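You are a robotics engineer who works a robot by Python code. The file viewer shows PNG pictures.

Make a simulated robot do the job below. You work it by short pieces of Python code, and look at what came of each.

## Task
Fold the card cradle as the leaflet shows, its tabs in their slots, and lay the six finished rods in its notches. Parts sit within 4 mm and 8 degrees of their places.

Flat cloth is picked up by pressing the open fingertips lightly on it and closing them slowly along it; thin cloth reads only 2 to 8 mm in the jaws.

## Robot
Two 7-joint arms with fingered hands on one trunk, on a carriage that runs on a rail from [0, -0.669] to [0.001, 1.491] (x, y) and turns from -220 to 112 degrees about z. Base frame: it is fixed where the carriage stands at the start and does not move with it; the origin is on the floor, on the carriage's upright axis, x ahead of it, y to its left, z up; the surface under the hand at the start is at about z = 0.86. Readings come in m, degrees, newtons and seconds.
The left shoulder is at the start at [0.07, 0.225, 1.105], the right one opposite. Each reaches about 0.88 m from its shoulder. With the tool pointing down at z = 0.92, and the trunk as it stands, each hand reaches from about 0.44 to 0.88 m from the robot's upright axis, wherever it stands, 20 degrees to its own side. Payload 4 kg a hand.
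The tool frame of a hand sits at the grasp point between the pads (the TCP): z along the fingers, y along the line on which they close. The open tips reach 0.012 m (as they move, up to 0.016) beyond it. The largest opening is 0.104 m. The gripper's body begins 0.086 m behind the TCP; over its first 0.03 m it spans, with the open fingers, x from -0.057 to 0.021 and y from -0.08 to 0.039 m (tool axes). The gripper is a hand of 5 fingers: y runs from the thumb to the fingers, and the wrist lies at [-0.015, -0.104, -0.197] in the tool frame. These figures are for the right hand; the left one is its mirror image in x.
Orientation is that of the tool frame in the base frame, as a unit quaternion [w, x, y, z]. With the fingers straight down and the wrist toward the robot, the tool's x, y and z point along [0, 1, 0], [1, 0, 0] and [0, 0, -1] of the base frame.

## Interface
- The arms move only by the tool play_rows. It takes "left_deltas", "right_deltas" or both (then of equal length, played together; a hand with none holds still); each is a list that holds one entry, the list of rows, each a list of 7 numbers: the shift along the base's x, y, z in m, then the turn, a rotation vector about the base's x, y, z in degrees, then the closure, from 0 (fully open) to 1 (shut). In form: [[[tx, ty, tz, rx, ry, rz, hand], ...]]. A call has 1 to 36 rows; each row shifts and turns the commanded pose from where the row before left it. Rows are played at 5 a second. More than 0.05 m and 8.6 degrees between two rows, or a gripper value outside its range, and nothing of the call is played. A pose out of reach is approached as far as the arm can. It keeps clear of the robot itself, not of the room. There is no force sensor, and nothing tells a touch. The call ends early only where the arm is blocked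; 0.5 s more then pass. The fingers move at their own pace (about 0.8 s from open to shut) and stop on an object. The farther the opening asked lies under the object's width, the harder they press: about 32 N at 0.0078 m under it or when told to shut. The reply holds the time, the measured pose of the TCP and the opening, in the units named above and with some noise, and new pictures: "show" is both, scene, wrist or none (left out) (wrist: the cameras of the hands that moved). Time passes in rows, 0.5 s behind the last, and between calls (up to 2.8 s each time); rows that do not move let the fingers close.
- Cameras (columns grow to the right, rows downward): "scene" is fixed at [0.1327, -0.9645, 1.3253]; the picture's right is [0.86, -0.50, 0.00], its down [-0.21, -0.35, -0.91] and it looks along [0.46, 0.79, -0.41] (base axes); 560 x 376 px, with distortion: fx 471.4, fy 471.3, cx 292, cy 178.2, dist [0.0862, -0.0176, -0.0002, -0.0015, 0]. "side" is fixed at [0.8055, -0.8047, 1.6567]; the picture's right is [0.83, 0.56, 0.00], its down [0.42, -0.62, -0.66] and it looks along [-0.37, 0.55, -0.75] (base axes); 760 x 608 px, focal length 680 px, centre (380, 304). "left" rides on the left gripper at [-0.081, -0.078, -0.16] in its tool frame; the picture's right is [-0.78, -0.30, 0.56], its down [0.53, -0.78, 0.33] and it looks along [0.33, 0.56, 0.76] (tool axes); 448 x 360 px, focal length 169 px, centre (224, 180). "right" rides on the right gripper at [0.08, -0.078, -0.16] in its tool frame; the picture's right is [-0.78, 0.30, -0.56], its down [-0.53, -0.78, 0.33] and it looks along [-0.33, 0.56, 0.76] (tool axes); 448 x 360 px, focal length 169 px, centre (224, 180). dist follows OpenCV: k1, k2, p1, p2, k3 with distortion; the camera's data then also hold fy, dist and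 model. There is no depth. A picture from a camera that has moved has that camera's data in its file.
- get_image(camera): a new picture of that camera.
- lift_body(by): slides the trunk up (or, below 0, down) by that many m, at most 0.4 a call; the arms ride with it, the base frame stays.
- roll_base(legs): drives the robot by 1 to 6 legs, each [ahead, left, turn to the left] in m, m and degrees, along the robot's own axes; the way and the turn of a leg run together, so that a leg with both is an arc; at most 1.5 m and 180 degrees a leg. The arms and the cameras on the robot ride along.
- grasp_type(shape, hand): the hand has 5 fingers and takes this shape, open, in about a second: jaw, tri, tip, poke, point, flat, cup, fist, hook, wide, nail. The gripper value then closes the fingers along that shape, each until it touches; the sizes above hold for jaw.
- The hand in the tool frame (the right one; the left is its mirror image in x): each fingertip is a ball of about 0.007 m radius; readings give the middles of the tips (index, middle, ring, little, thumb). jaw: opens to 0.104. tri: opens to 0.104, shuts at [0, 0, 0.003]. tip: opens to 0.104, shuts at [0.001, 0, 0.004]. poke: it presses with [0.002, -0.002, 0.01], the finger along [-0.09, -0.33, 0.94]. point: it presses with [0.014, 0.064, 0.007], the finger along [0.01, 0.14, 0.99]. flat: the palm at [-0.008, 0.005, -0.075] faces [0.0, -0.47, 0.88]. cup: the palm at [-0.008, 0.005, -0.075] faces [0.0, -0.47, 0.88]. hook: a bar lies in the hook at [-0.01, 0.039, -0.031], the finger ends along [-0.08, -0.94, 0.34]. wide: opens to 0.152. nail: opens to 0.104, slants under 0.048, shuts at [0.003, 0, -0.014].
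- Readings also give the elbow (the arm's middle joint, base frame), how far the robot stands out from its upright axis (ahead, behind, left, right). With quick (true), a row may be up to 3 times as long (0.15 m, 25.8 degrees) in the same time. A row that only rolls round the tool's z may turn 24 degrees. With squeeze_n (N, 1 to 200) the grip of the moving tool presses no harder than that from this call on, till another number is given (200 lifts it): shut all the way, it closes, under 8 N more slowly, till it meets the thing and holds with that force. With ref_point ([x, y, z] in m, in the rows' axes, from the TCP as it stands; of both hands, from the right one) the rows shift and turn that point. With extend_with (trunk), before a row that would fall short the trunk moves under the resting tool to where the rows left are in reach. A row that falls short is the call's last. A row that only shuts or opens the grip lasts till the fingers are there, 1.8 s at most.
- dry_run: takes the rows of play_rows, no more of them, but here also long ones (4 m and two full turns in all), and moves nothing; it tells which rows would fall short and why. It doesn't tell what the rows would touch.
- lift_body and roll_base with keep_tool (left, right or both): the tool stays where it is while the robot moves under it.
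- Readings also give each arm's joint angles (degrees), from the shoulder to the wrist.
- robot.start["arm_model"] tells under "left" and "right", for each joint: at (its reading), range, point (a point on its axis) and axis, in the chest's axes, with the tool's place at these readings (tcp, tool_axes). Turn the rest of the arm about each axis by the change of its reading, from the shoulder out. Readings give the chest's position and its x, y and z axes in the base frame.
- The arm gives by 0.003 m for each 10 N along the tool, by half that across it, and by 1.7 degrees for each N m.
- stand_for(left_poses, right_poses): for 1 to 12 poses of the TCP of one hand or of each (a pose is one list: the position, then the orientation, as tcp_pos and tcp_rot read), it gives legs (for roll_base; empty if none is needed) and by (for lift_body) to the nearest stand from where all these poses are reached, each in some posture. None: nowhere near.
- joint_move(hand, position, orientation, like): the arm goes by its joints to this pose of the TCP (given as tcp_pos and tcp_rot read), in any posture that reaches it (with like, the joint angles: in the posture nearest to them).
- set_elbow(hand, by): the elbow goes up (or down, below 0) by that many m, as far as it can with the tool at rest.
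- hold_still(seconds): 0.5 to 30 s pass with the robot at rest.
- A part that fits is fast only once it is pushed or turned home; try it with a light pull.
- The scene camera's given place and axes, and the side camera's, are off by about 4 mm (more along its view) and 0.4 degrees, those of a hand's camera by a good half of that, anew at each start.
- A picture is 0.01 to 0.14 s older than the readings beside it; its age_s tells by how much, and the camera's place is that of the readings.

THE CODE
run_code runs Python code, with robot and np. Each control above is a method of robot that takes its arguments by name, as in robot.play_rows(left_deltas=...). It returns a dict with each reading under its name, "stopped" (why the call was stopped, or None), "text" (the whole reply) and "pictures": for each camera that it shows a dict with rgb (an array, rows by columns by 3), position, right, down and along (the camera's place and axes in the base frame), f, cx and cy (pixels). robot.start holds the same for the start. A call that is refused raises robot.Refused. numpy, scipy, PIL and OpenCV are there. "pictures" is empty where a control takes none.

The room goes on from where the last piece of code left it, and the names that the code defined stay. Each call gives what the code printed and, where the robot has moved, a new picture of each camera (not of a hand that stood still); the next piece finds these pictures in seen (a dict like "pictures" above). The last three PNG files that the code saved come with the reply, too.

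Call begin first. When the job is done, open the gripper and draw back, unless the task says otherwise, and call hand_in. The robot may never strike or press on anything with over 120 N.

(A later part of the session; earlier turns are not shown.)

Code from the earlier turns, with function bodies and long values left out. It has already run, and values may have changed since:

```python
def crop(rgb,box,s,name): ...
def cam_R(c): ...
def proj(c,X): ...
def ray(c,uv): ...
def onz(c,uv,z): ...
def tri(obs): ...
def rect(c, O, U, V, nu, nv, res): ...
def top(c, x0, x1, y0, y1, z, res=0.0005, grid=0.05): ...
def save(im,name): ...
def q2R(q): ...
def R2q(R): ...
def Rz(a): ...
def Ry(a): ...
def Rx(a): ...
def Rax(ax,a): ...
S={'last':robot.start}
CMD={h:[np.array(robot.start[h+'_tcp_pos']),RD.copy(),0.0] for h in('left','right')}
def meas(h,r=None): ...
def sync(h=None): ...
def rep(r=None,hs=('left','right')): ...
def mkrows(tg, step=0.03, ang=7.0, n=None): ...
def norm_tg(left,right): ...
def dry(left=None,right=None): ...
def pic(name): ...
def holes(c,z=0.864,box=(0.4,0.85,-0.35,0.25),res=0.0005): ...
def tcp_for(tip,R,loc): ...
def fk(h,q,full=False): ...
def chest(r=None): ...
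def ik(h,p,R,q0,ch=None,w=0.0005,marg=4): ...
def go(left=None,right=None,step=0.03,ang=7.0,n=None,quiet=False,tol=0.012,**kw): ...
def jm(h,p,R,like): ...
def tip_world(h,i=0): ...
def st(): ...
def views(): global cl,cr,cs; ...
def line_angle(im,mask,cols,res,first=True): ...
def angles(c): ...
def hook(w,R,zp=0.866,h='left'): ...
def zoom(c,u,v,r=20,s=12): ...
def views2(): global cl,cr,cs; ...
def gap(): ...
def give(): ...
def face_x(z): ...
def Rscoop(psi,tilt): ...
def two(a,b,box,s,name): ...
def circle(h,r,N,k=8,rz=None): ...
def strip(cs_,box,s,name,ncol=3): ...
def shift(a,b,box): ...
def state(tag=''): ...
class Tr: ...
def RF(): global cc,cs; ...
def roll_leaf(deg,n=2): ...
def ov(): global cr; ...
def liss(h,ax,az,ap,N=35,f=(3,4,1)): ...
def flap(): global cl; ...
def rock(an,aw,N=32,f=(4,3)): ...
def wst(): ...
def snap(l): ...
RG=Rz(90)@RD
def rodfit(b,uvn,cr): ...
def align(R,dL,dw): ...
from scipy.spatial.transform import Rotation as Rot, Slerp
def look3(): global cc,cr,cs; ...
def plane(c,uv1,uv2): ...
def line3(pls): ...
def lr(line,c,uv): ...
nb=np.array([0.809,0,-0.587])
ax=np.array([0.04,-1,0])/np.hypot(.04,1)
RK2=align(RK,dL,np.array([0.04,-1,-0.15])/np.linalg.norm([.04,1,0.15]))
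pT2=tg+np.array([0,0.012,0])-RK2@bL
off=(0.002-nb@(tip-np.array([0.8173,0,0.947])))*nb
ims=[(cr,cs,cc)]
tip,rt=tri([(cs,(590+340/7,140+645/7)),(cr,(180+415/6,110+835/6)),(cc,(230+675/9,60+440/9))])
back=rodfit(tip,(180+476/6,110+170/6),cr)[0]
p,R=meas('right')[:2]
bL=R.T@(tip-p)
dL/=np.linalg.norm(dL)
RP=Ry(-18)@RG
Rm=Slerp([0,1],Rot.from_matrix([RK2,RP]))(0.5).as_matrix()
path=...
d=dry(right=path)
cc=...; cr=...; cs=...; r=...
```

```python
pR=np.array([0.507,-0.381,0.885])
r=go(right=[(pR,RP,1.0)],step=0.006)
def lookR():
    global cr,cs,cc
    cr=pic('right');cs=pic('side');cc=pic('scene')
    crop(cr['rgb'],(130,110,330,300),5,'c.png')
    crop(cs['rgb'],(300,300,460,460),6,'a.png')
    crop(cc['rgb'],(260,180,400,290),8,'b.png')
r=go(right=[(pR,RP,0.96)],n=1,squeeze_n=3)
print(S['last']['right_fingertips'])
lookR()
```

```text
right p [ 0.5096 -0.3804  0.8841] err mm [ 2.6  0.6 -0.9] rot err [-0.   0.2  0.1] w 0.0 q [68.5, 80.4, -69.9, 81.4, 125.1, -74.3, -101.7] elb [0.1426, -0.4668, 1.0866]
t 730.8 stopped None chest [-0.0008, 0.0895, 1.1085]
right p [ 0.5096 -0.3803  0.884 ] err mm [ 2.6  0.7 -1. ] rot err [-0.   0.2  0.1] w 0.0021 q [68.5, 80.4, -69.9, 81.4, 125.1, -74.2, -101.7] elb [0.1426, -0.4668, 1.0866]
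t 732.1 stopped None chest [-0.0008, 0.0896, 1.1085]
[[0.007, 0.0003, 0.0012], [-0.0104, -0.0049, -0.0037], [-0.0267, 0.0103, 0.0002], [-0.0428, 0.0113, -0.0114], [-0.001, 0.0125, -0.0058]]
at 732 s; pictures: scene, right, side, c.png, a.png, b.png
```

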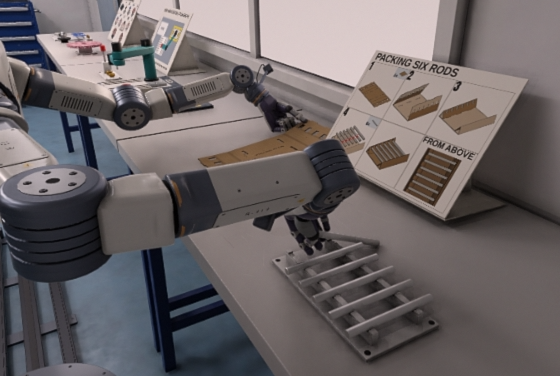

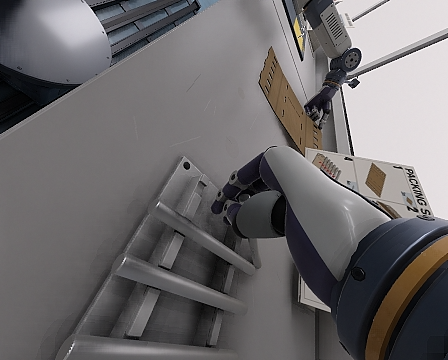

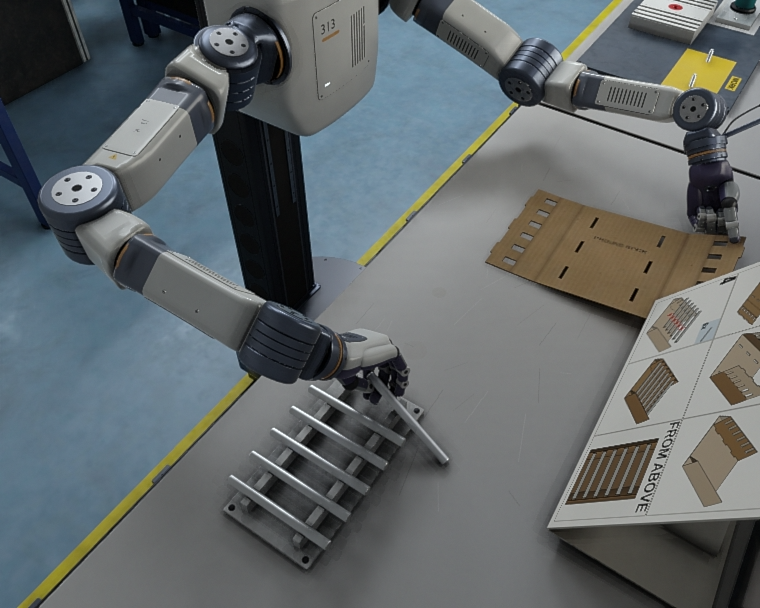

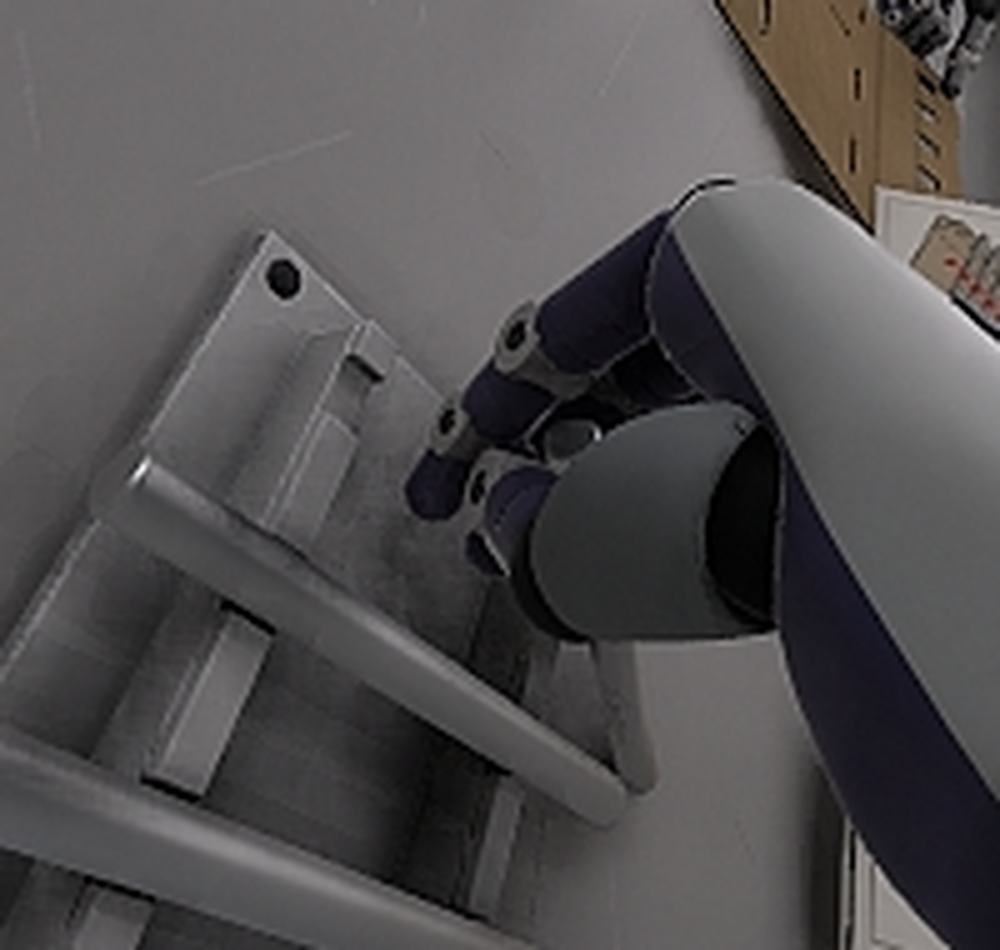

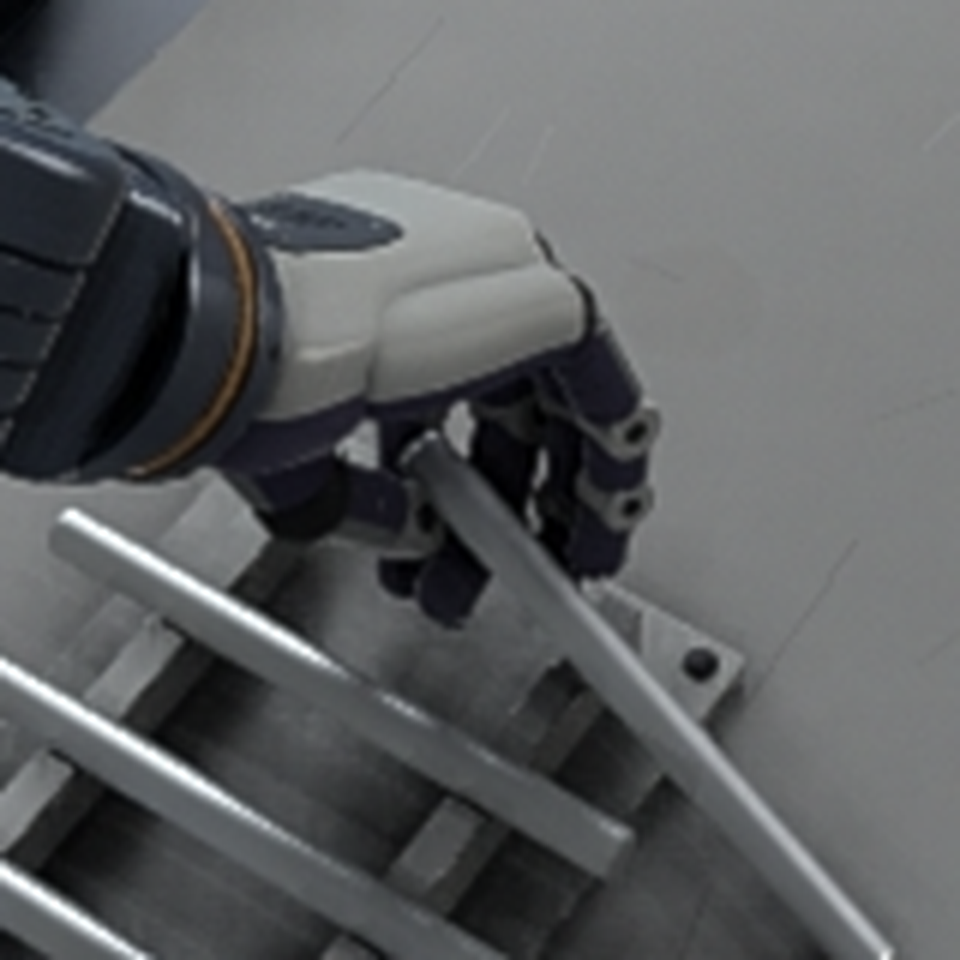

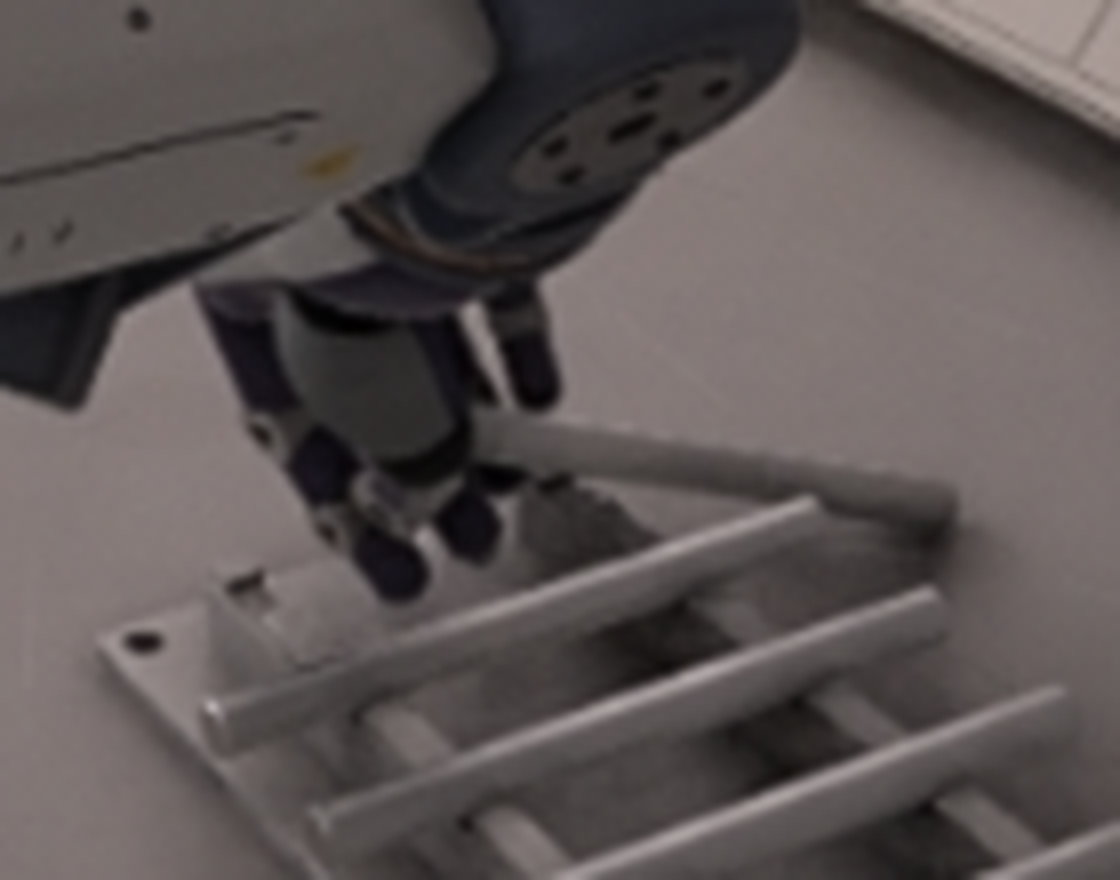

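```python
crop(cs['rgb'],(350,350,470,480),8,'a.png')
f,rt=tri([(cs,(445.5,462)),(cc,(260+955/8,180+503/8)),(cr,(130+640/5,110+785/5))]);print(np.round(f,4),np.round(rt,2))
b,rt=tri([(cs,(300+418/6,300+447/6)),(cr,(130+570/5,110+437/5))]);print(np.round(b,4),np.round(rt,2),np.linalg.norm(b-f))
for i in range(5): print(np.round(tip_world('right',i),4))
t=(0.556-b[0])/(f[0]-b[0]); print('at bar',np.round(b+t*(f-b),4))
```

```text
[ 0.6393 -0.4047  0.8668] [[ 0.7  0.8]
 [-1.2 -1.2]
 [-1.   1.2]]
[ 0.4995 -0.3732  0.9171] [[ 0.3 -0.9]
 [-0.7  1. ]] 0.1519252306914399
[ 0.5033 -0.38    0.8807]
[ 0.5184 -0.3852  0.8907]
[ 0.5351 -0.3699  0.892 ]
[ 0.5468 -0.3689  0.908 ]
[ 0.5088 -0.3678  0.8898]
at bar [ 0.556  -0.3859  0.8967]
at 732 s; pictures: a.png
```

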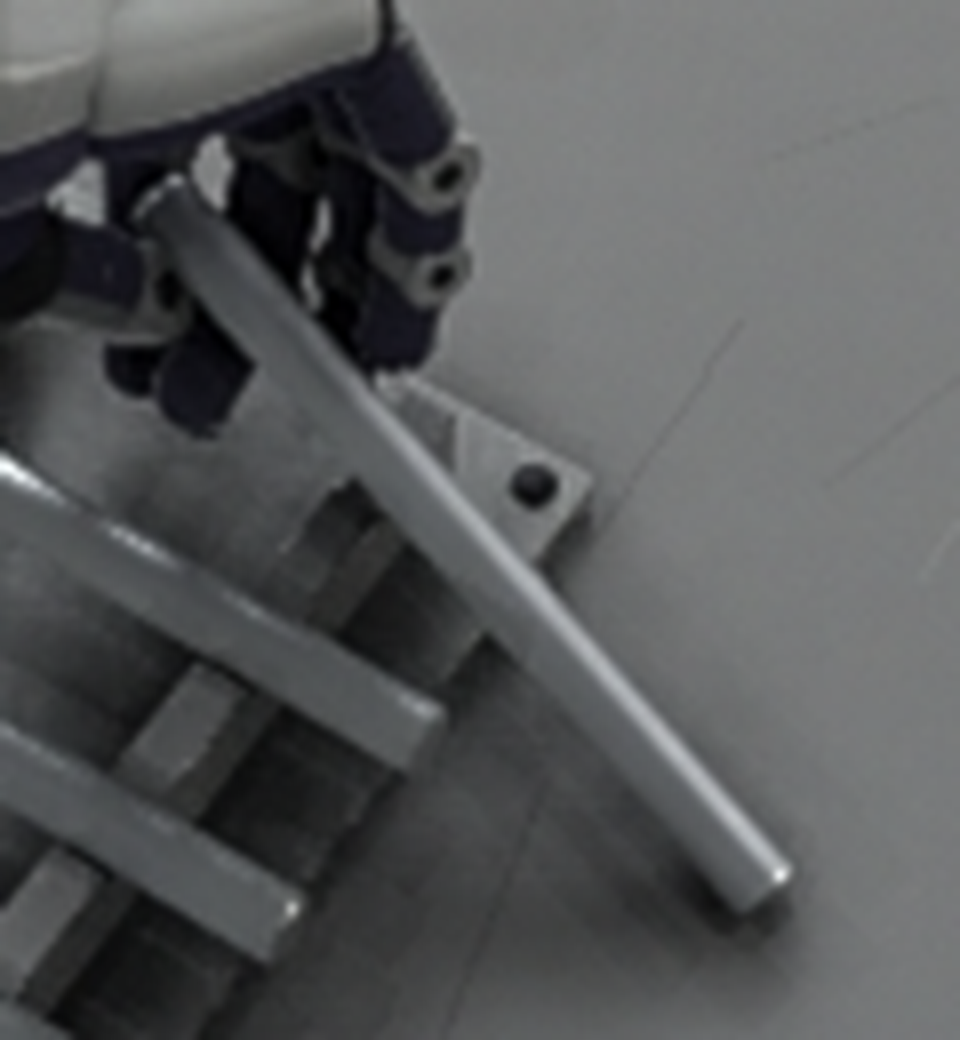

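```python
r=go(right=[(pR+np.array([-0.002,0.003,0]),RP,0.85)],n=2,quiet=True)
r=go(right=[(pR+np.array([-0.004,0.005,0.002]),RP,0.68)],n=2)
print(S['last']['right_fingertips'])
r=go(right=[(pR+np.array([-0.012,0.005,0.04]),RP,0.68),(np.array([0.52,-0.378,0.97]),RG,0.68)],step=0.012)
lookR()
crop(cs['rgb'],(330,340,480,490),6,'a.png')
crop(cc['rgb'],(270,190,410,300),8,'b.png')
```

```text
right p [ 0.5043 -0.3747  0.8866] err mm [ 1.3  1.3 -0.4] rot err [-0.1  0.2  0.1] w 0.011 q [68.3, 81.2, -69.8, 83.3, 125.1, -73.6, -100.7] elb [0.1385, -0.4707, 1.0862]
t 734.1 stopped None chest [-0.0008, 0.0896, 1.1085]
[[0.006, 0.0011, -0.0025], [-0.0103, -0.0023, -0.0075], [-0.0279, 0.0238, -0.0002], [-0.0433, 0.0265, -0.0122], [-0.0014, 0.0118, -0.0082]]
right p [ 0.5213 -0.3791  0.9686] err mm [ 1.3 -1.1 -1.4] rot err [-0.1  0.3  0. ] w 0.0119 q [85.0, 65.9, -71.1, 62.8, 119.2, -102.4, -86.2] elb [0.2277, -0.4349, 1.1024]
t 736.5 stopped None chest [0.0004, 0.0903, 1.1102]
at 737 s; pictures: scene, right, side, c.png, a.png, b.png
```

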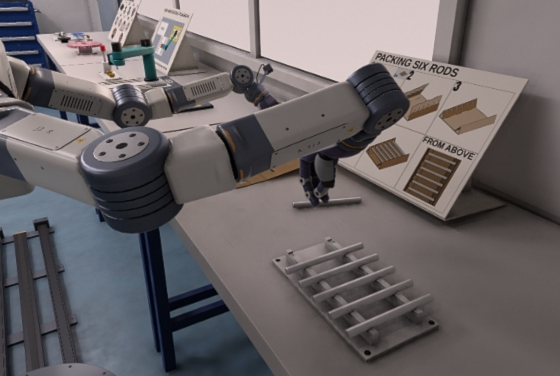

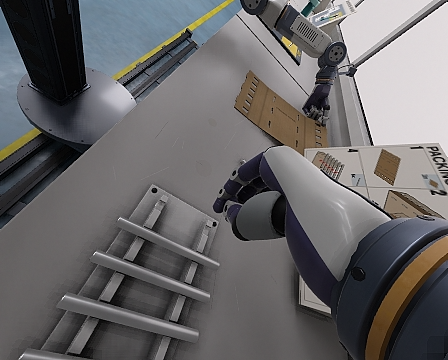

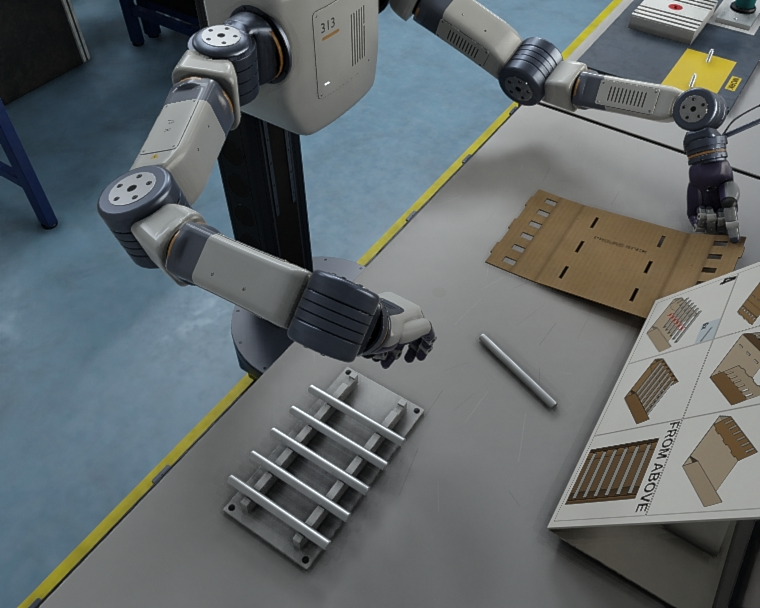

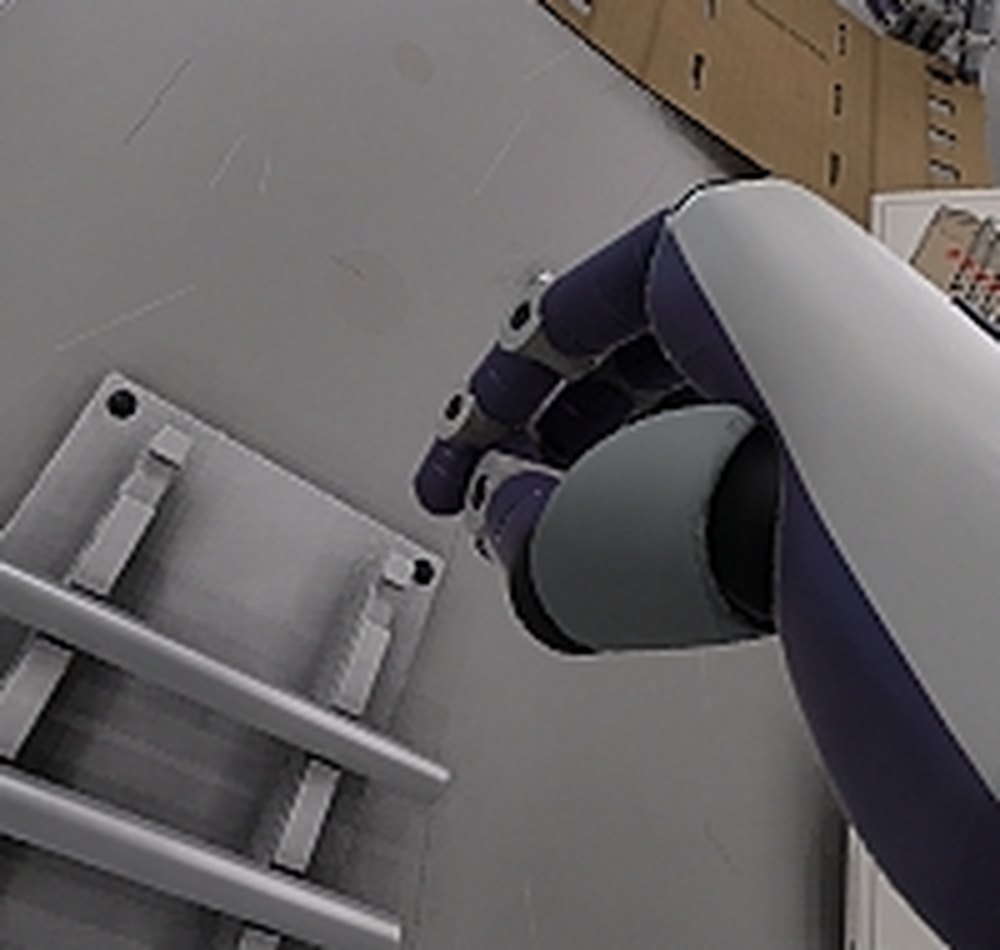

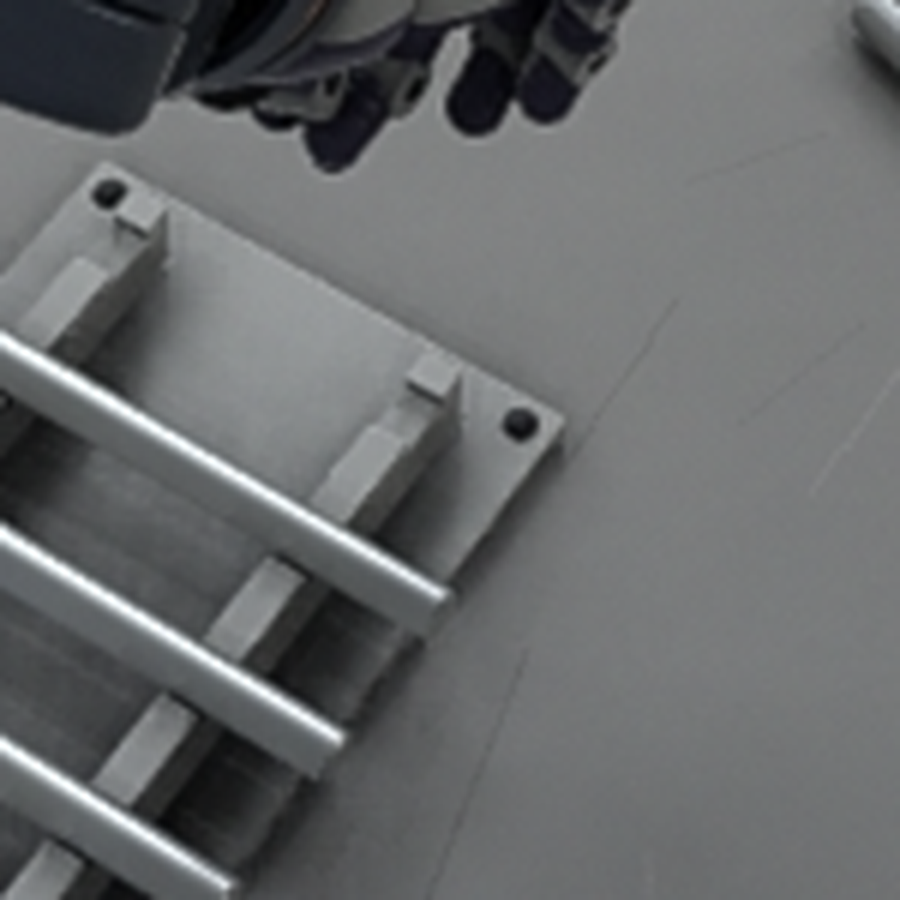

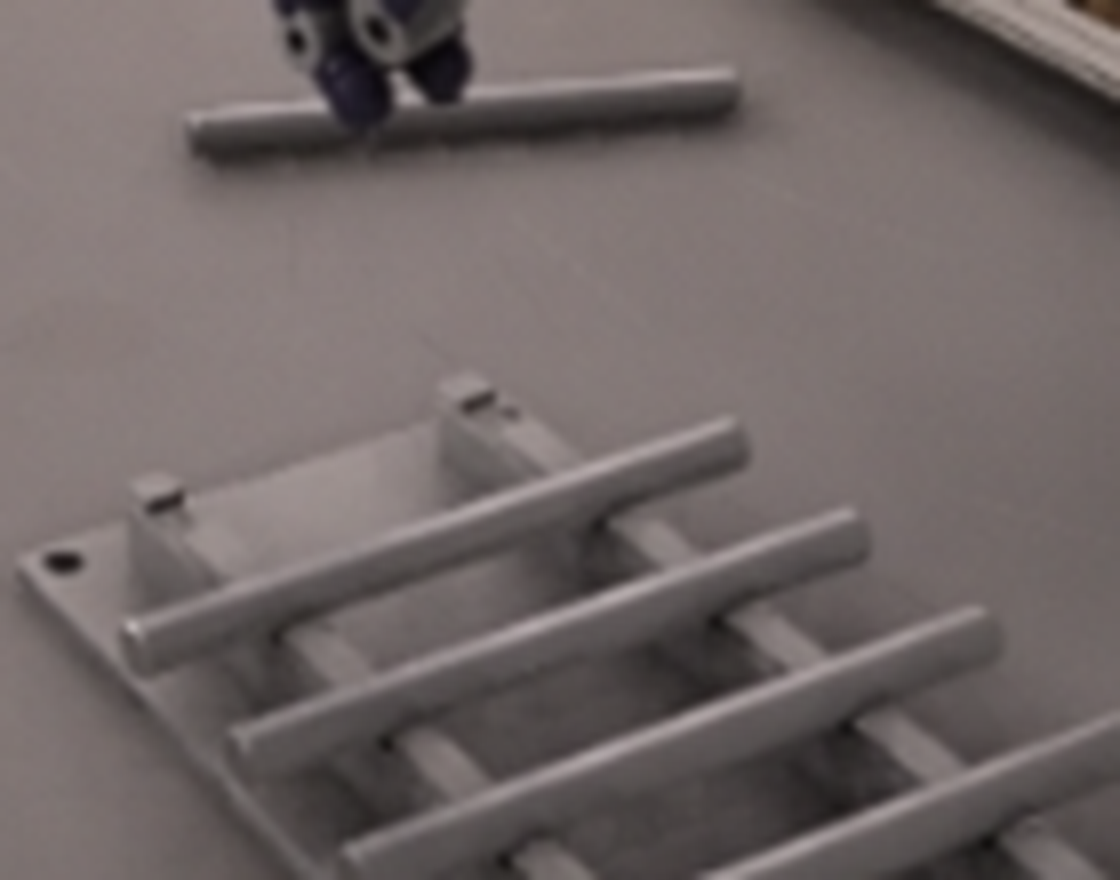

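```python
c1=pic('side')
r=robot.hold_still(seconds=0.5); S['last']=r
c2=pic('side')
two(c1,c2,(440,280,640,440),3,'a.png')
print(r['right_fingertips'])
```

```text
[[0.006, 0.0011, -0.0025], [-0.0103, -0.0023, -0.0075], [-0.0279, 0.0238, -0.0002], [-0.0433, 0.0265, -0.0122], [-0.0014, 0.0118, -0.0082]]
at 740 s; pictures: scene, side, a.png
```

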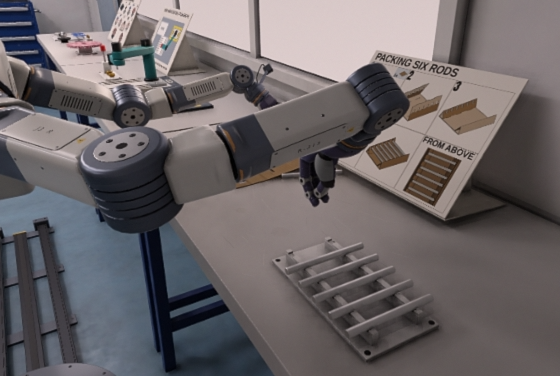

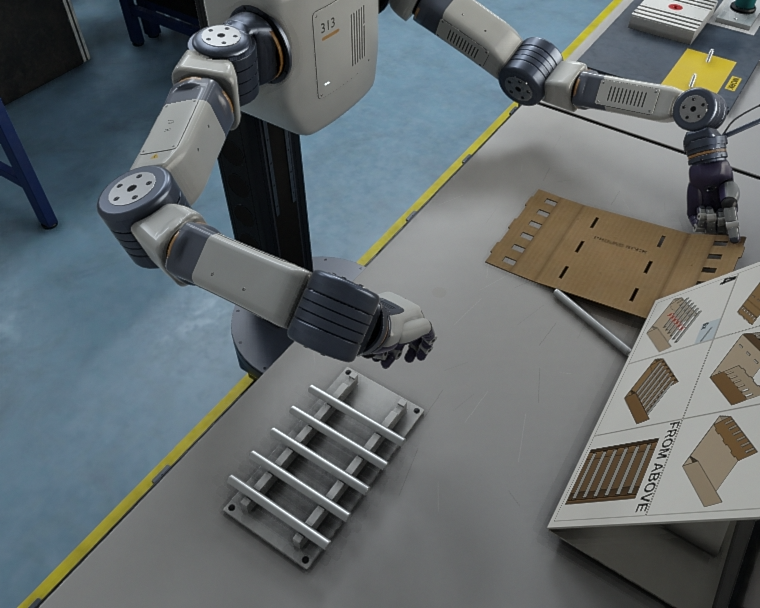

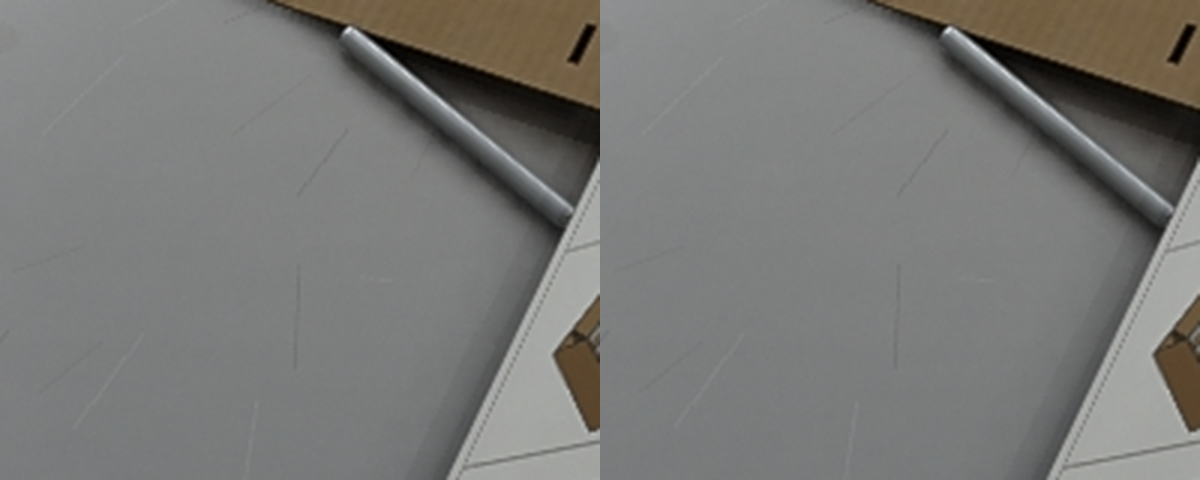

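```python
p_=np.array([0.52,-0.378,0.97])
r=go(right=[(p_,RG,1.0)],n=1,quiet=True); print(S['last']['right_fingertips'])
r=go(right=[(p_,RG,0.0)],n=1,quiet=True); print(S['last']['right_fingertips'],S['last']['right_gripper_width'])
```

```text
[[0.007, 0.001, 0.0032], [-0.0101, -0.0062, -0.0025], [-0.0278, 0.0059, 0.0007], [-0.0432, 0.0082, -0.0118], [-0.001, 0.0113, -0.0041]]
[[0.0055, 0.0578, 0.0029], [-0.0114, 0.0585, 0.0038], [-0.0273, 0.0599, -0.0006], [-0.0429, 0.0579, -0.0188], [-0.0003, -0.0592, 0.0024]] 0.1037
at 744 s; pictures: scene, right, side
```

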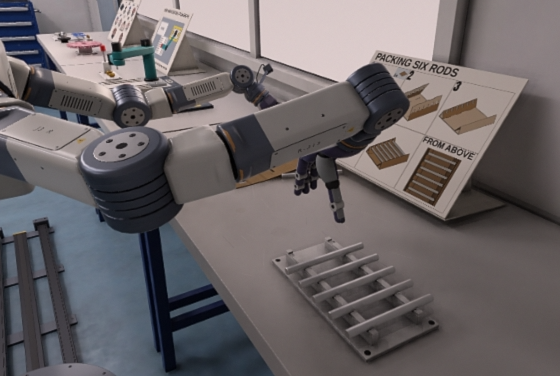

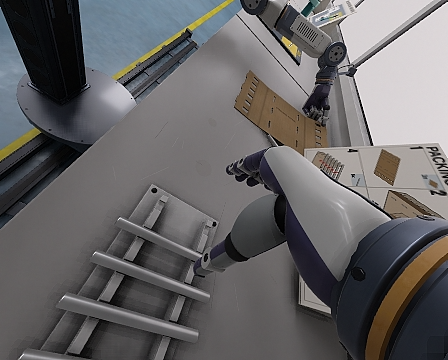

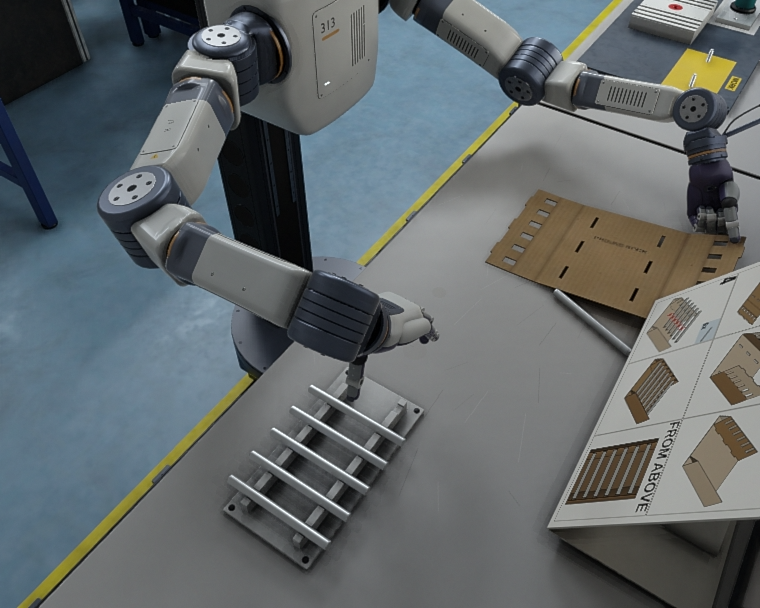

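```python
r=robot.grasp_type(shape='nail',hand='right'); S['last']=r; CMD['right'][2]=0.0
for g in (0.7,0.8,0.9,1.0,0.8):
    r=go(right=[(p_,RG,g)],n=1,quiet=True,squeeze_n=5); print(g,r['right_gripper_width'],r['right_fingertips'])
cs=pic('side')
a=onz(cs,(557,291.5),0.865); b=onz(cs,(630,352.5),0.865); print(a,b,np.linalg.norm(a-b))
dr=(b-a)/np.linalg.norm(b-a); cen=a+0.075*dr; yaw=np.degrees(np.arctan2(dr[1],dr[0])); print(cen,yaw)
Rr=Rz(yaw)@RG
d=dry(right=[(cen+np.array([-0.03,-0.03,0.09]),Rr,0.8),(cen+np.array([0,0,0.04]),Rr,0.8),(cen+np.array([0,0,0.0]),Rr,0.8)])
```

```text
0.7 0.0308 [[0.0022, 0.0222, -0.0133], [-0.0086, -0.0039, -0.0472], [-0.0245, -0.0063, -0.0549], [-0.0361, -0.0082, -0.0617], [0.0008, -0.0226, -0.0151]]
0.8 0.0203 [[0.0029, 0.0174, -0.014], [-0.0084, -0.0039, -0.0481], [-0.0253, -0.0075, -0.0556], [-0.0364, -0.0074, -0.0625], [0.0014, -0.0177, -0.0166]]
0.9 0.0106 [[0.0035, 0.0118, -0.0135], [-0.0084, -0.0039, -0.0481], [-0.0253, -0.0075, -0.0556], [-0.0365, -0.008, -0.0625], [0.0029, -0.0126, -0.0153]]
1.0 0.0 [[0.005, 0.0038, -0.0144], [-0.0092, -0.0042, -0.0493], [-0.0249, -0.0069, -0.0564], [-0.0359, -0.0083, -0.0638], [0.0039, -0.007, -0.0149]]
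0.8 0.0211 [[0.0031, 0.0175, -0.0133], [-0.0081, -0.004, -0.0469], [-0.0252, -0.0069, -0.0558], [-0.0362, -0.008, -0.0626], [0.0031, -0.0183, -0.0153]]
[ 0.63339322 -0.04729861  0.865     ] [ 0.77204884 -0.09972053  0.865     ] 0.14823439937247457
[ 0.70354678 -0.07382177  0.865     ] -20.71024143984964
every row is in reach
right fingertips at the last pose, as now bent (base frame): [[0.708, -0.056, 0.878], [0.711, -0.08, 0.911], [0.726, -0.089, 0.92], [0.736, -0.094, 0.926], [0.696, -0.089, 0.88]]
at 752 s; pictures: scene, right, side
```

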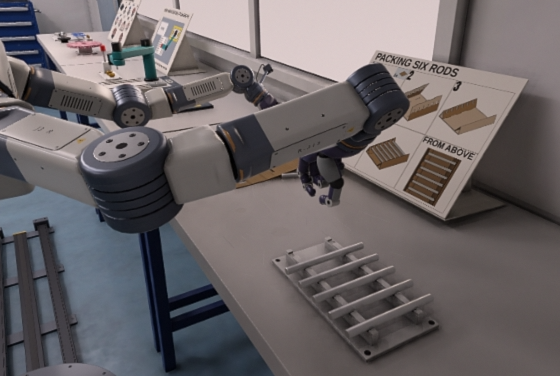

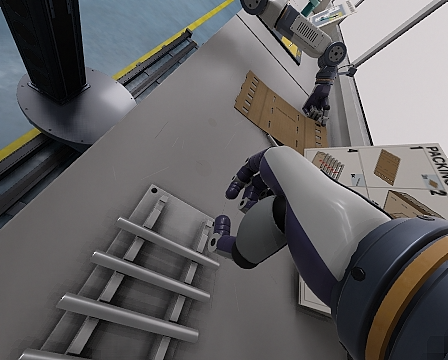

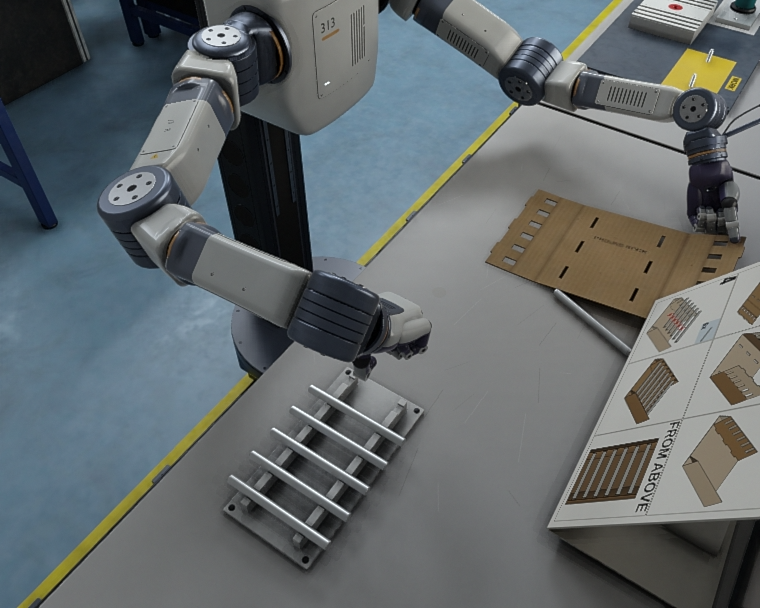

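```python
NL=np.array([0.003,0,-0.0143])
def ntcp(pt,R): return np.array(pt)-R@NL
r=go(right=[(cen+np.array([-0.05,-0.06,0.09]),Rr,0.81),(ntcp(cen+np.array([0,0,0.035]),Rr),Rr,0.81)],step=0.025)
cr=pic('right');cs=pic('side');cc=pic('scene')
crop(cr['rgb'],(130,130,330,300),5,'c.png')
crop(cs['rgb'],(520,240,680,400),6,'a.png')
crop(cc['rgb'],(250,110,390,220),8,'b.png')
for i in (0,4): print(np.round(tip_world('right',i),4))
print(np.round(proj(cr,a),1),np.round(proj(cr,b),1))
```

```text
right p [ 0.7075 -0.0748  0.8828] err mm [ 1.1  0.1 -2.9] rot err [-0.1  0.6  0.2] w 0.0208 q [80.9, 26.6, -74.3, 48.3, 105.2, -70.2, -53.5] elb [0.38, -0.2704, 1.0692]
t 755.5 stopped None chest [0.0, 0.0906, 1.1121]
[ 0.7109 -0.0573  0.896 ]
[ 0.6983 -0.0908  0.8982]
[153.9 179.4] [253.9 237.9]
at 756 s; pictures: scene, right, side, c.png, a.png, b.png
```

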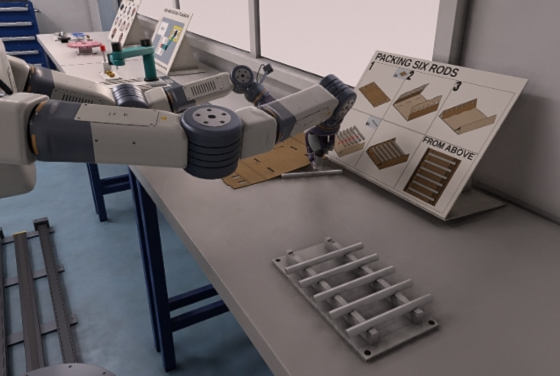

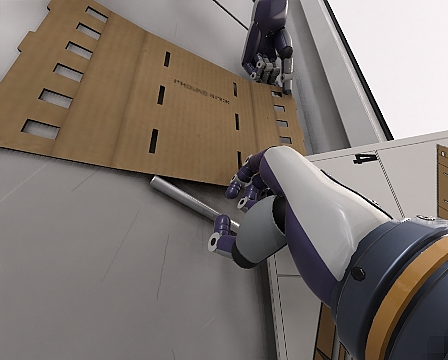

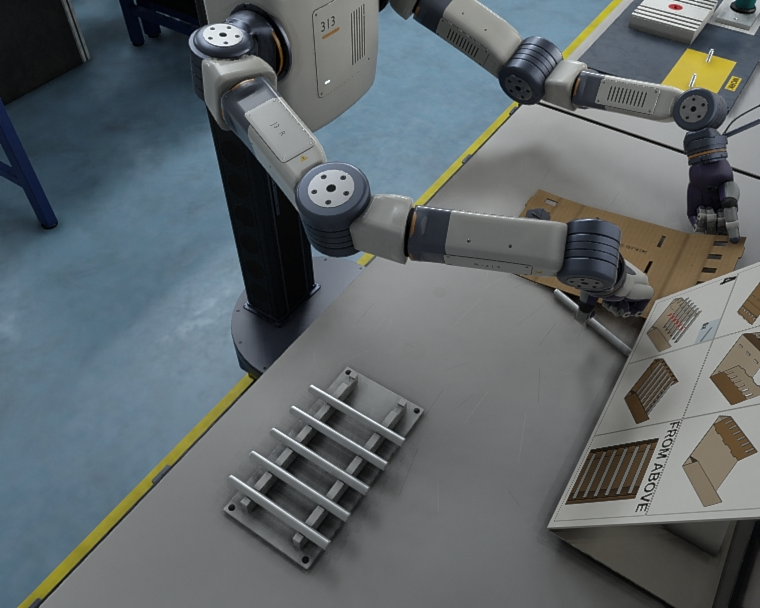

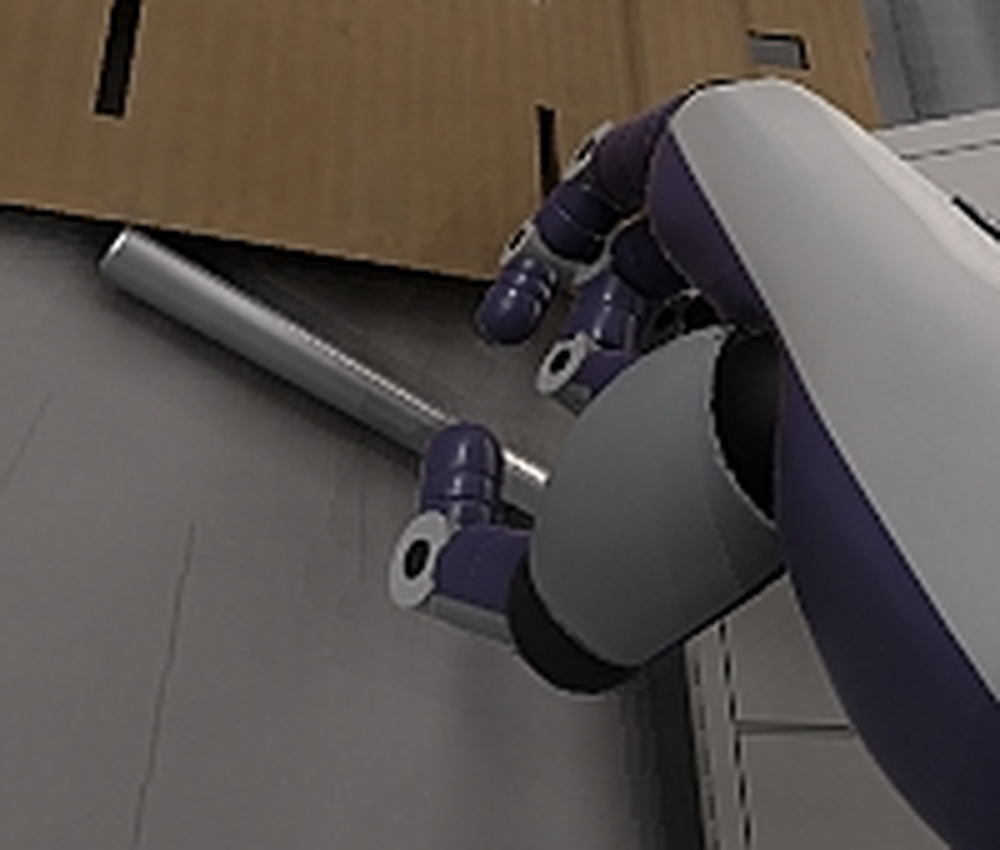

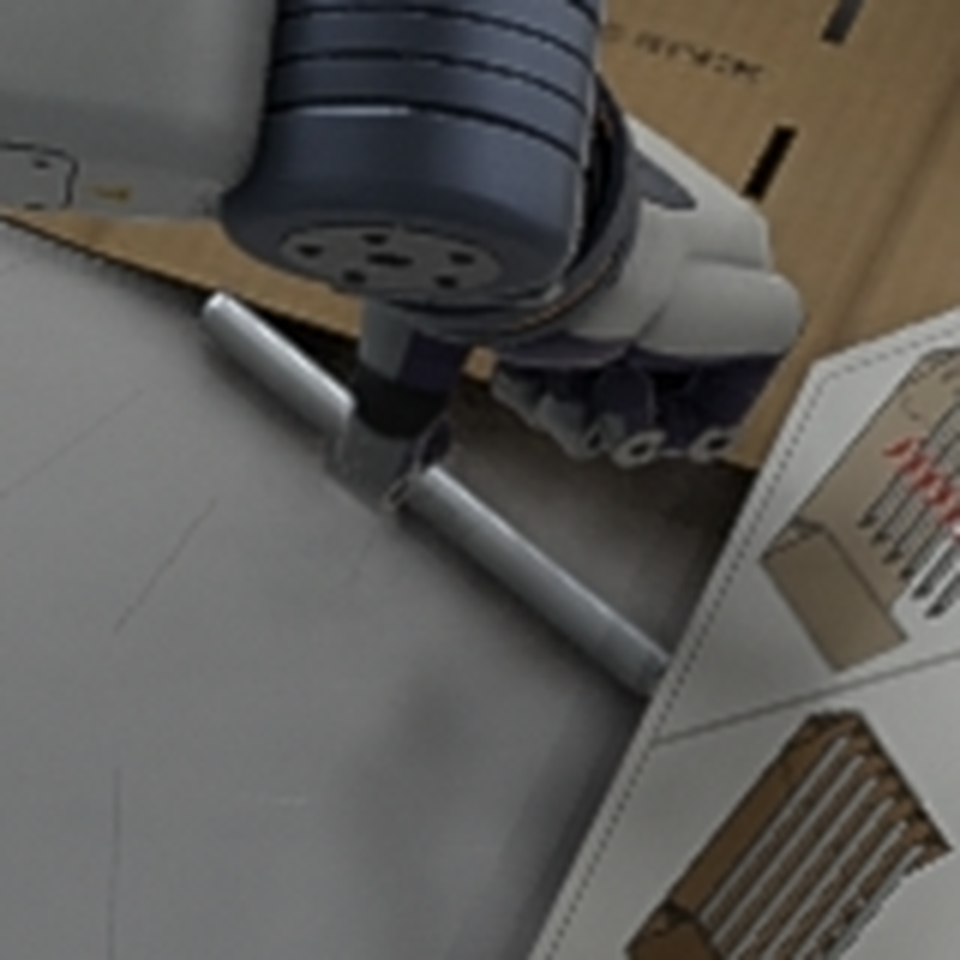

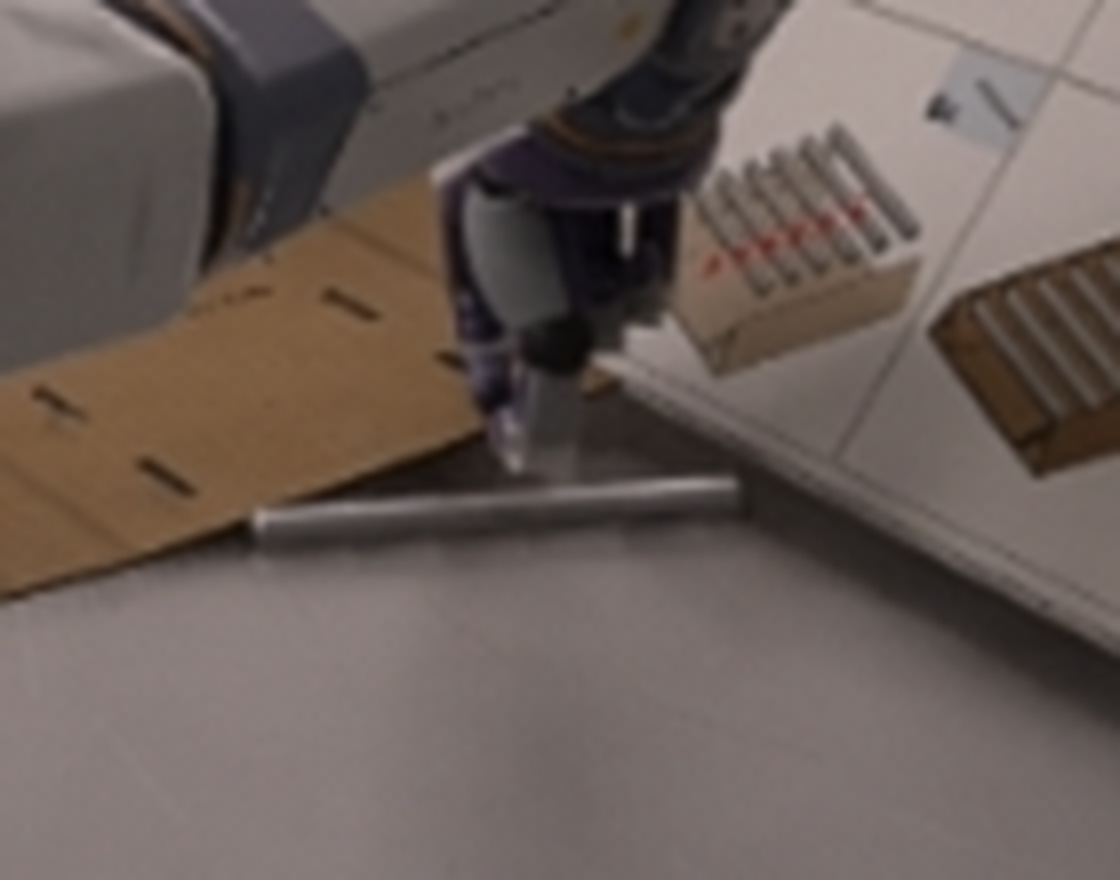

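```python
pt=np.array([cen[0],cen[1],0.876])
r=go(right=[(ntcp(pt,Rr),Rr,0.81)],step=0.008)
pt[2]=0.868
r=go(right=[(ntcp(pt,Rr),Rr,0.81)],step=0.004)
for i in (0,4): print(np.round(tip_world('right',i),4))
r=go(right=[(ntcp(pt,Rr),Rr,1.0)],n=1,squeeze_n=5)
for i in (0,4): print(np.round(tip_world('right',i),4))
print(r['right_fingertips'])
cr=pic('right');cs=pic('side');cc=pic('scene')
crop(cr['rgb'],(130,130,330,300),5,'c.png')
crop(cc['rgb'],(270,130,360,200),12,'b.png')
```

```text
right p [ 0.708  -0.0777  0.8646] err mm [ 1.6 -2.8  2.9] rot err [ 0.2  0.3 -0. ] w 0.0195 q [79.6, 26.8, -73.9, 48.2, 105.2, -69.0, -54.5] elb [0.381, -0.2721, 1.0553]
t 756.6 stopped None chest [0.0006, 0.0893, 1.1038]
right p [ 0.7066 -0.0774  0.8545] err mm [ 0.2 -2.5  0.8] rot err [ 0.4  0.2 -0. ] w 0.019 q [78.7, 26.6, -73.7, 47.7, 105.0, -68.3, -55.1] elb [0.3779, -0.2694, 1.049]
t 757.5 stopped None chest [-0.0007, 0.0905, 1.1042]
[ 0.7102 -0.0609  0.8688]
[ 0.6973 -0.0935  0.8697]
right p [ 0.7075 -0.0754  0.8544] err mm [ 1.1 -0.5  0.7] rot err [-0.1  0.2  0.1] w 0.0077 q [78.8, 26.4, -73.9, 47.7, 104.9, -68.4, -55.0] elb [0.3776, -0.2661, 1.0478]
t 758.9 stopped None chest [-0.0003, 0.0909, 1.1042]
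[ 0.7074 -0.0653  0.8683]
[ 0.7015 -0.0874  0.8711]
[[0.0037, 0.0094, -0.0139], [-0.0082, -0.0025, -0.0517], [-0.0246, -0.0068, -0.0599], [-0.0365, -0.0081, -0.0666], [0.0014, -0.0134, -0.0167]]
at 759 s; pictures: scene, right, side, c.png, b.png
```

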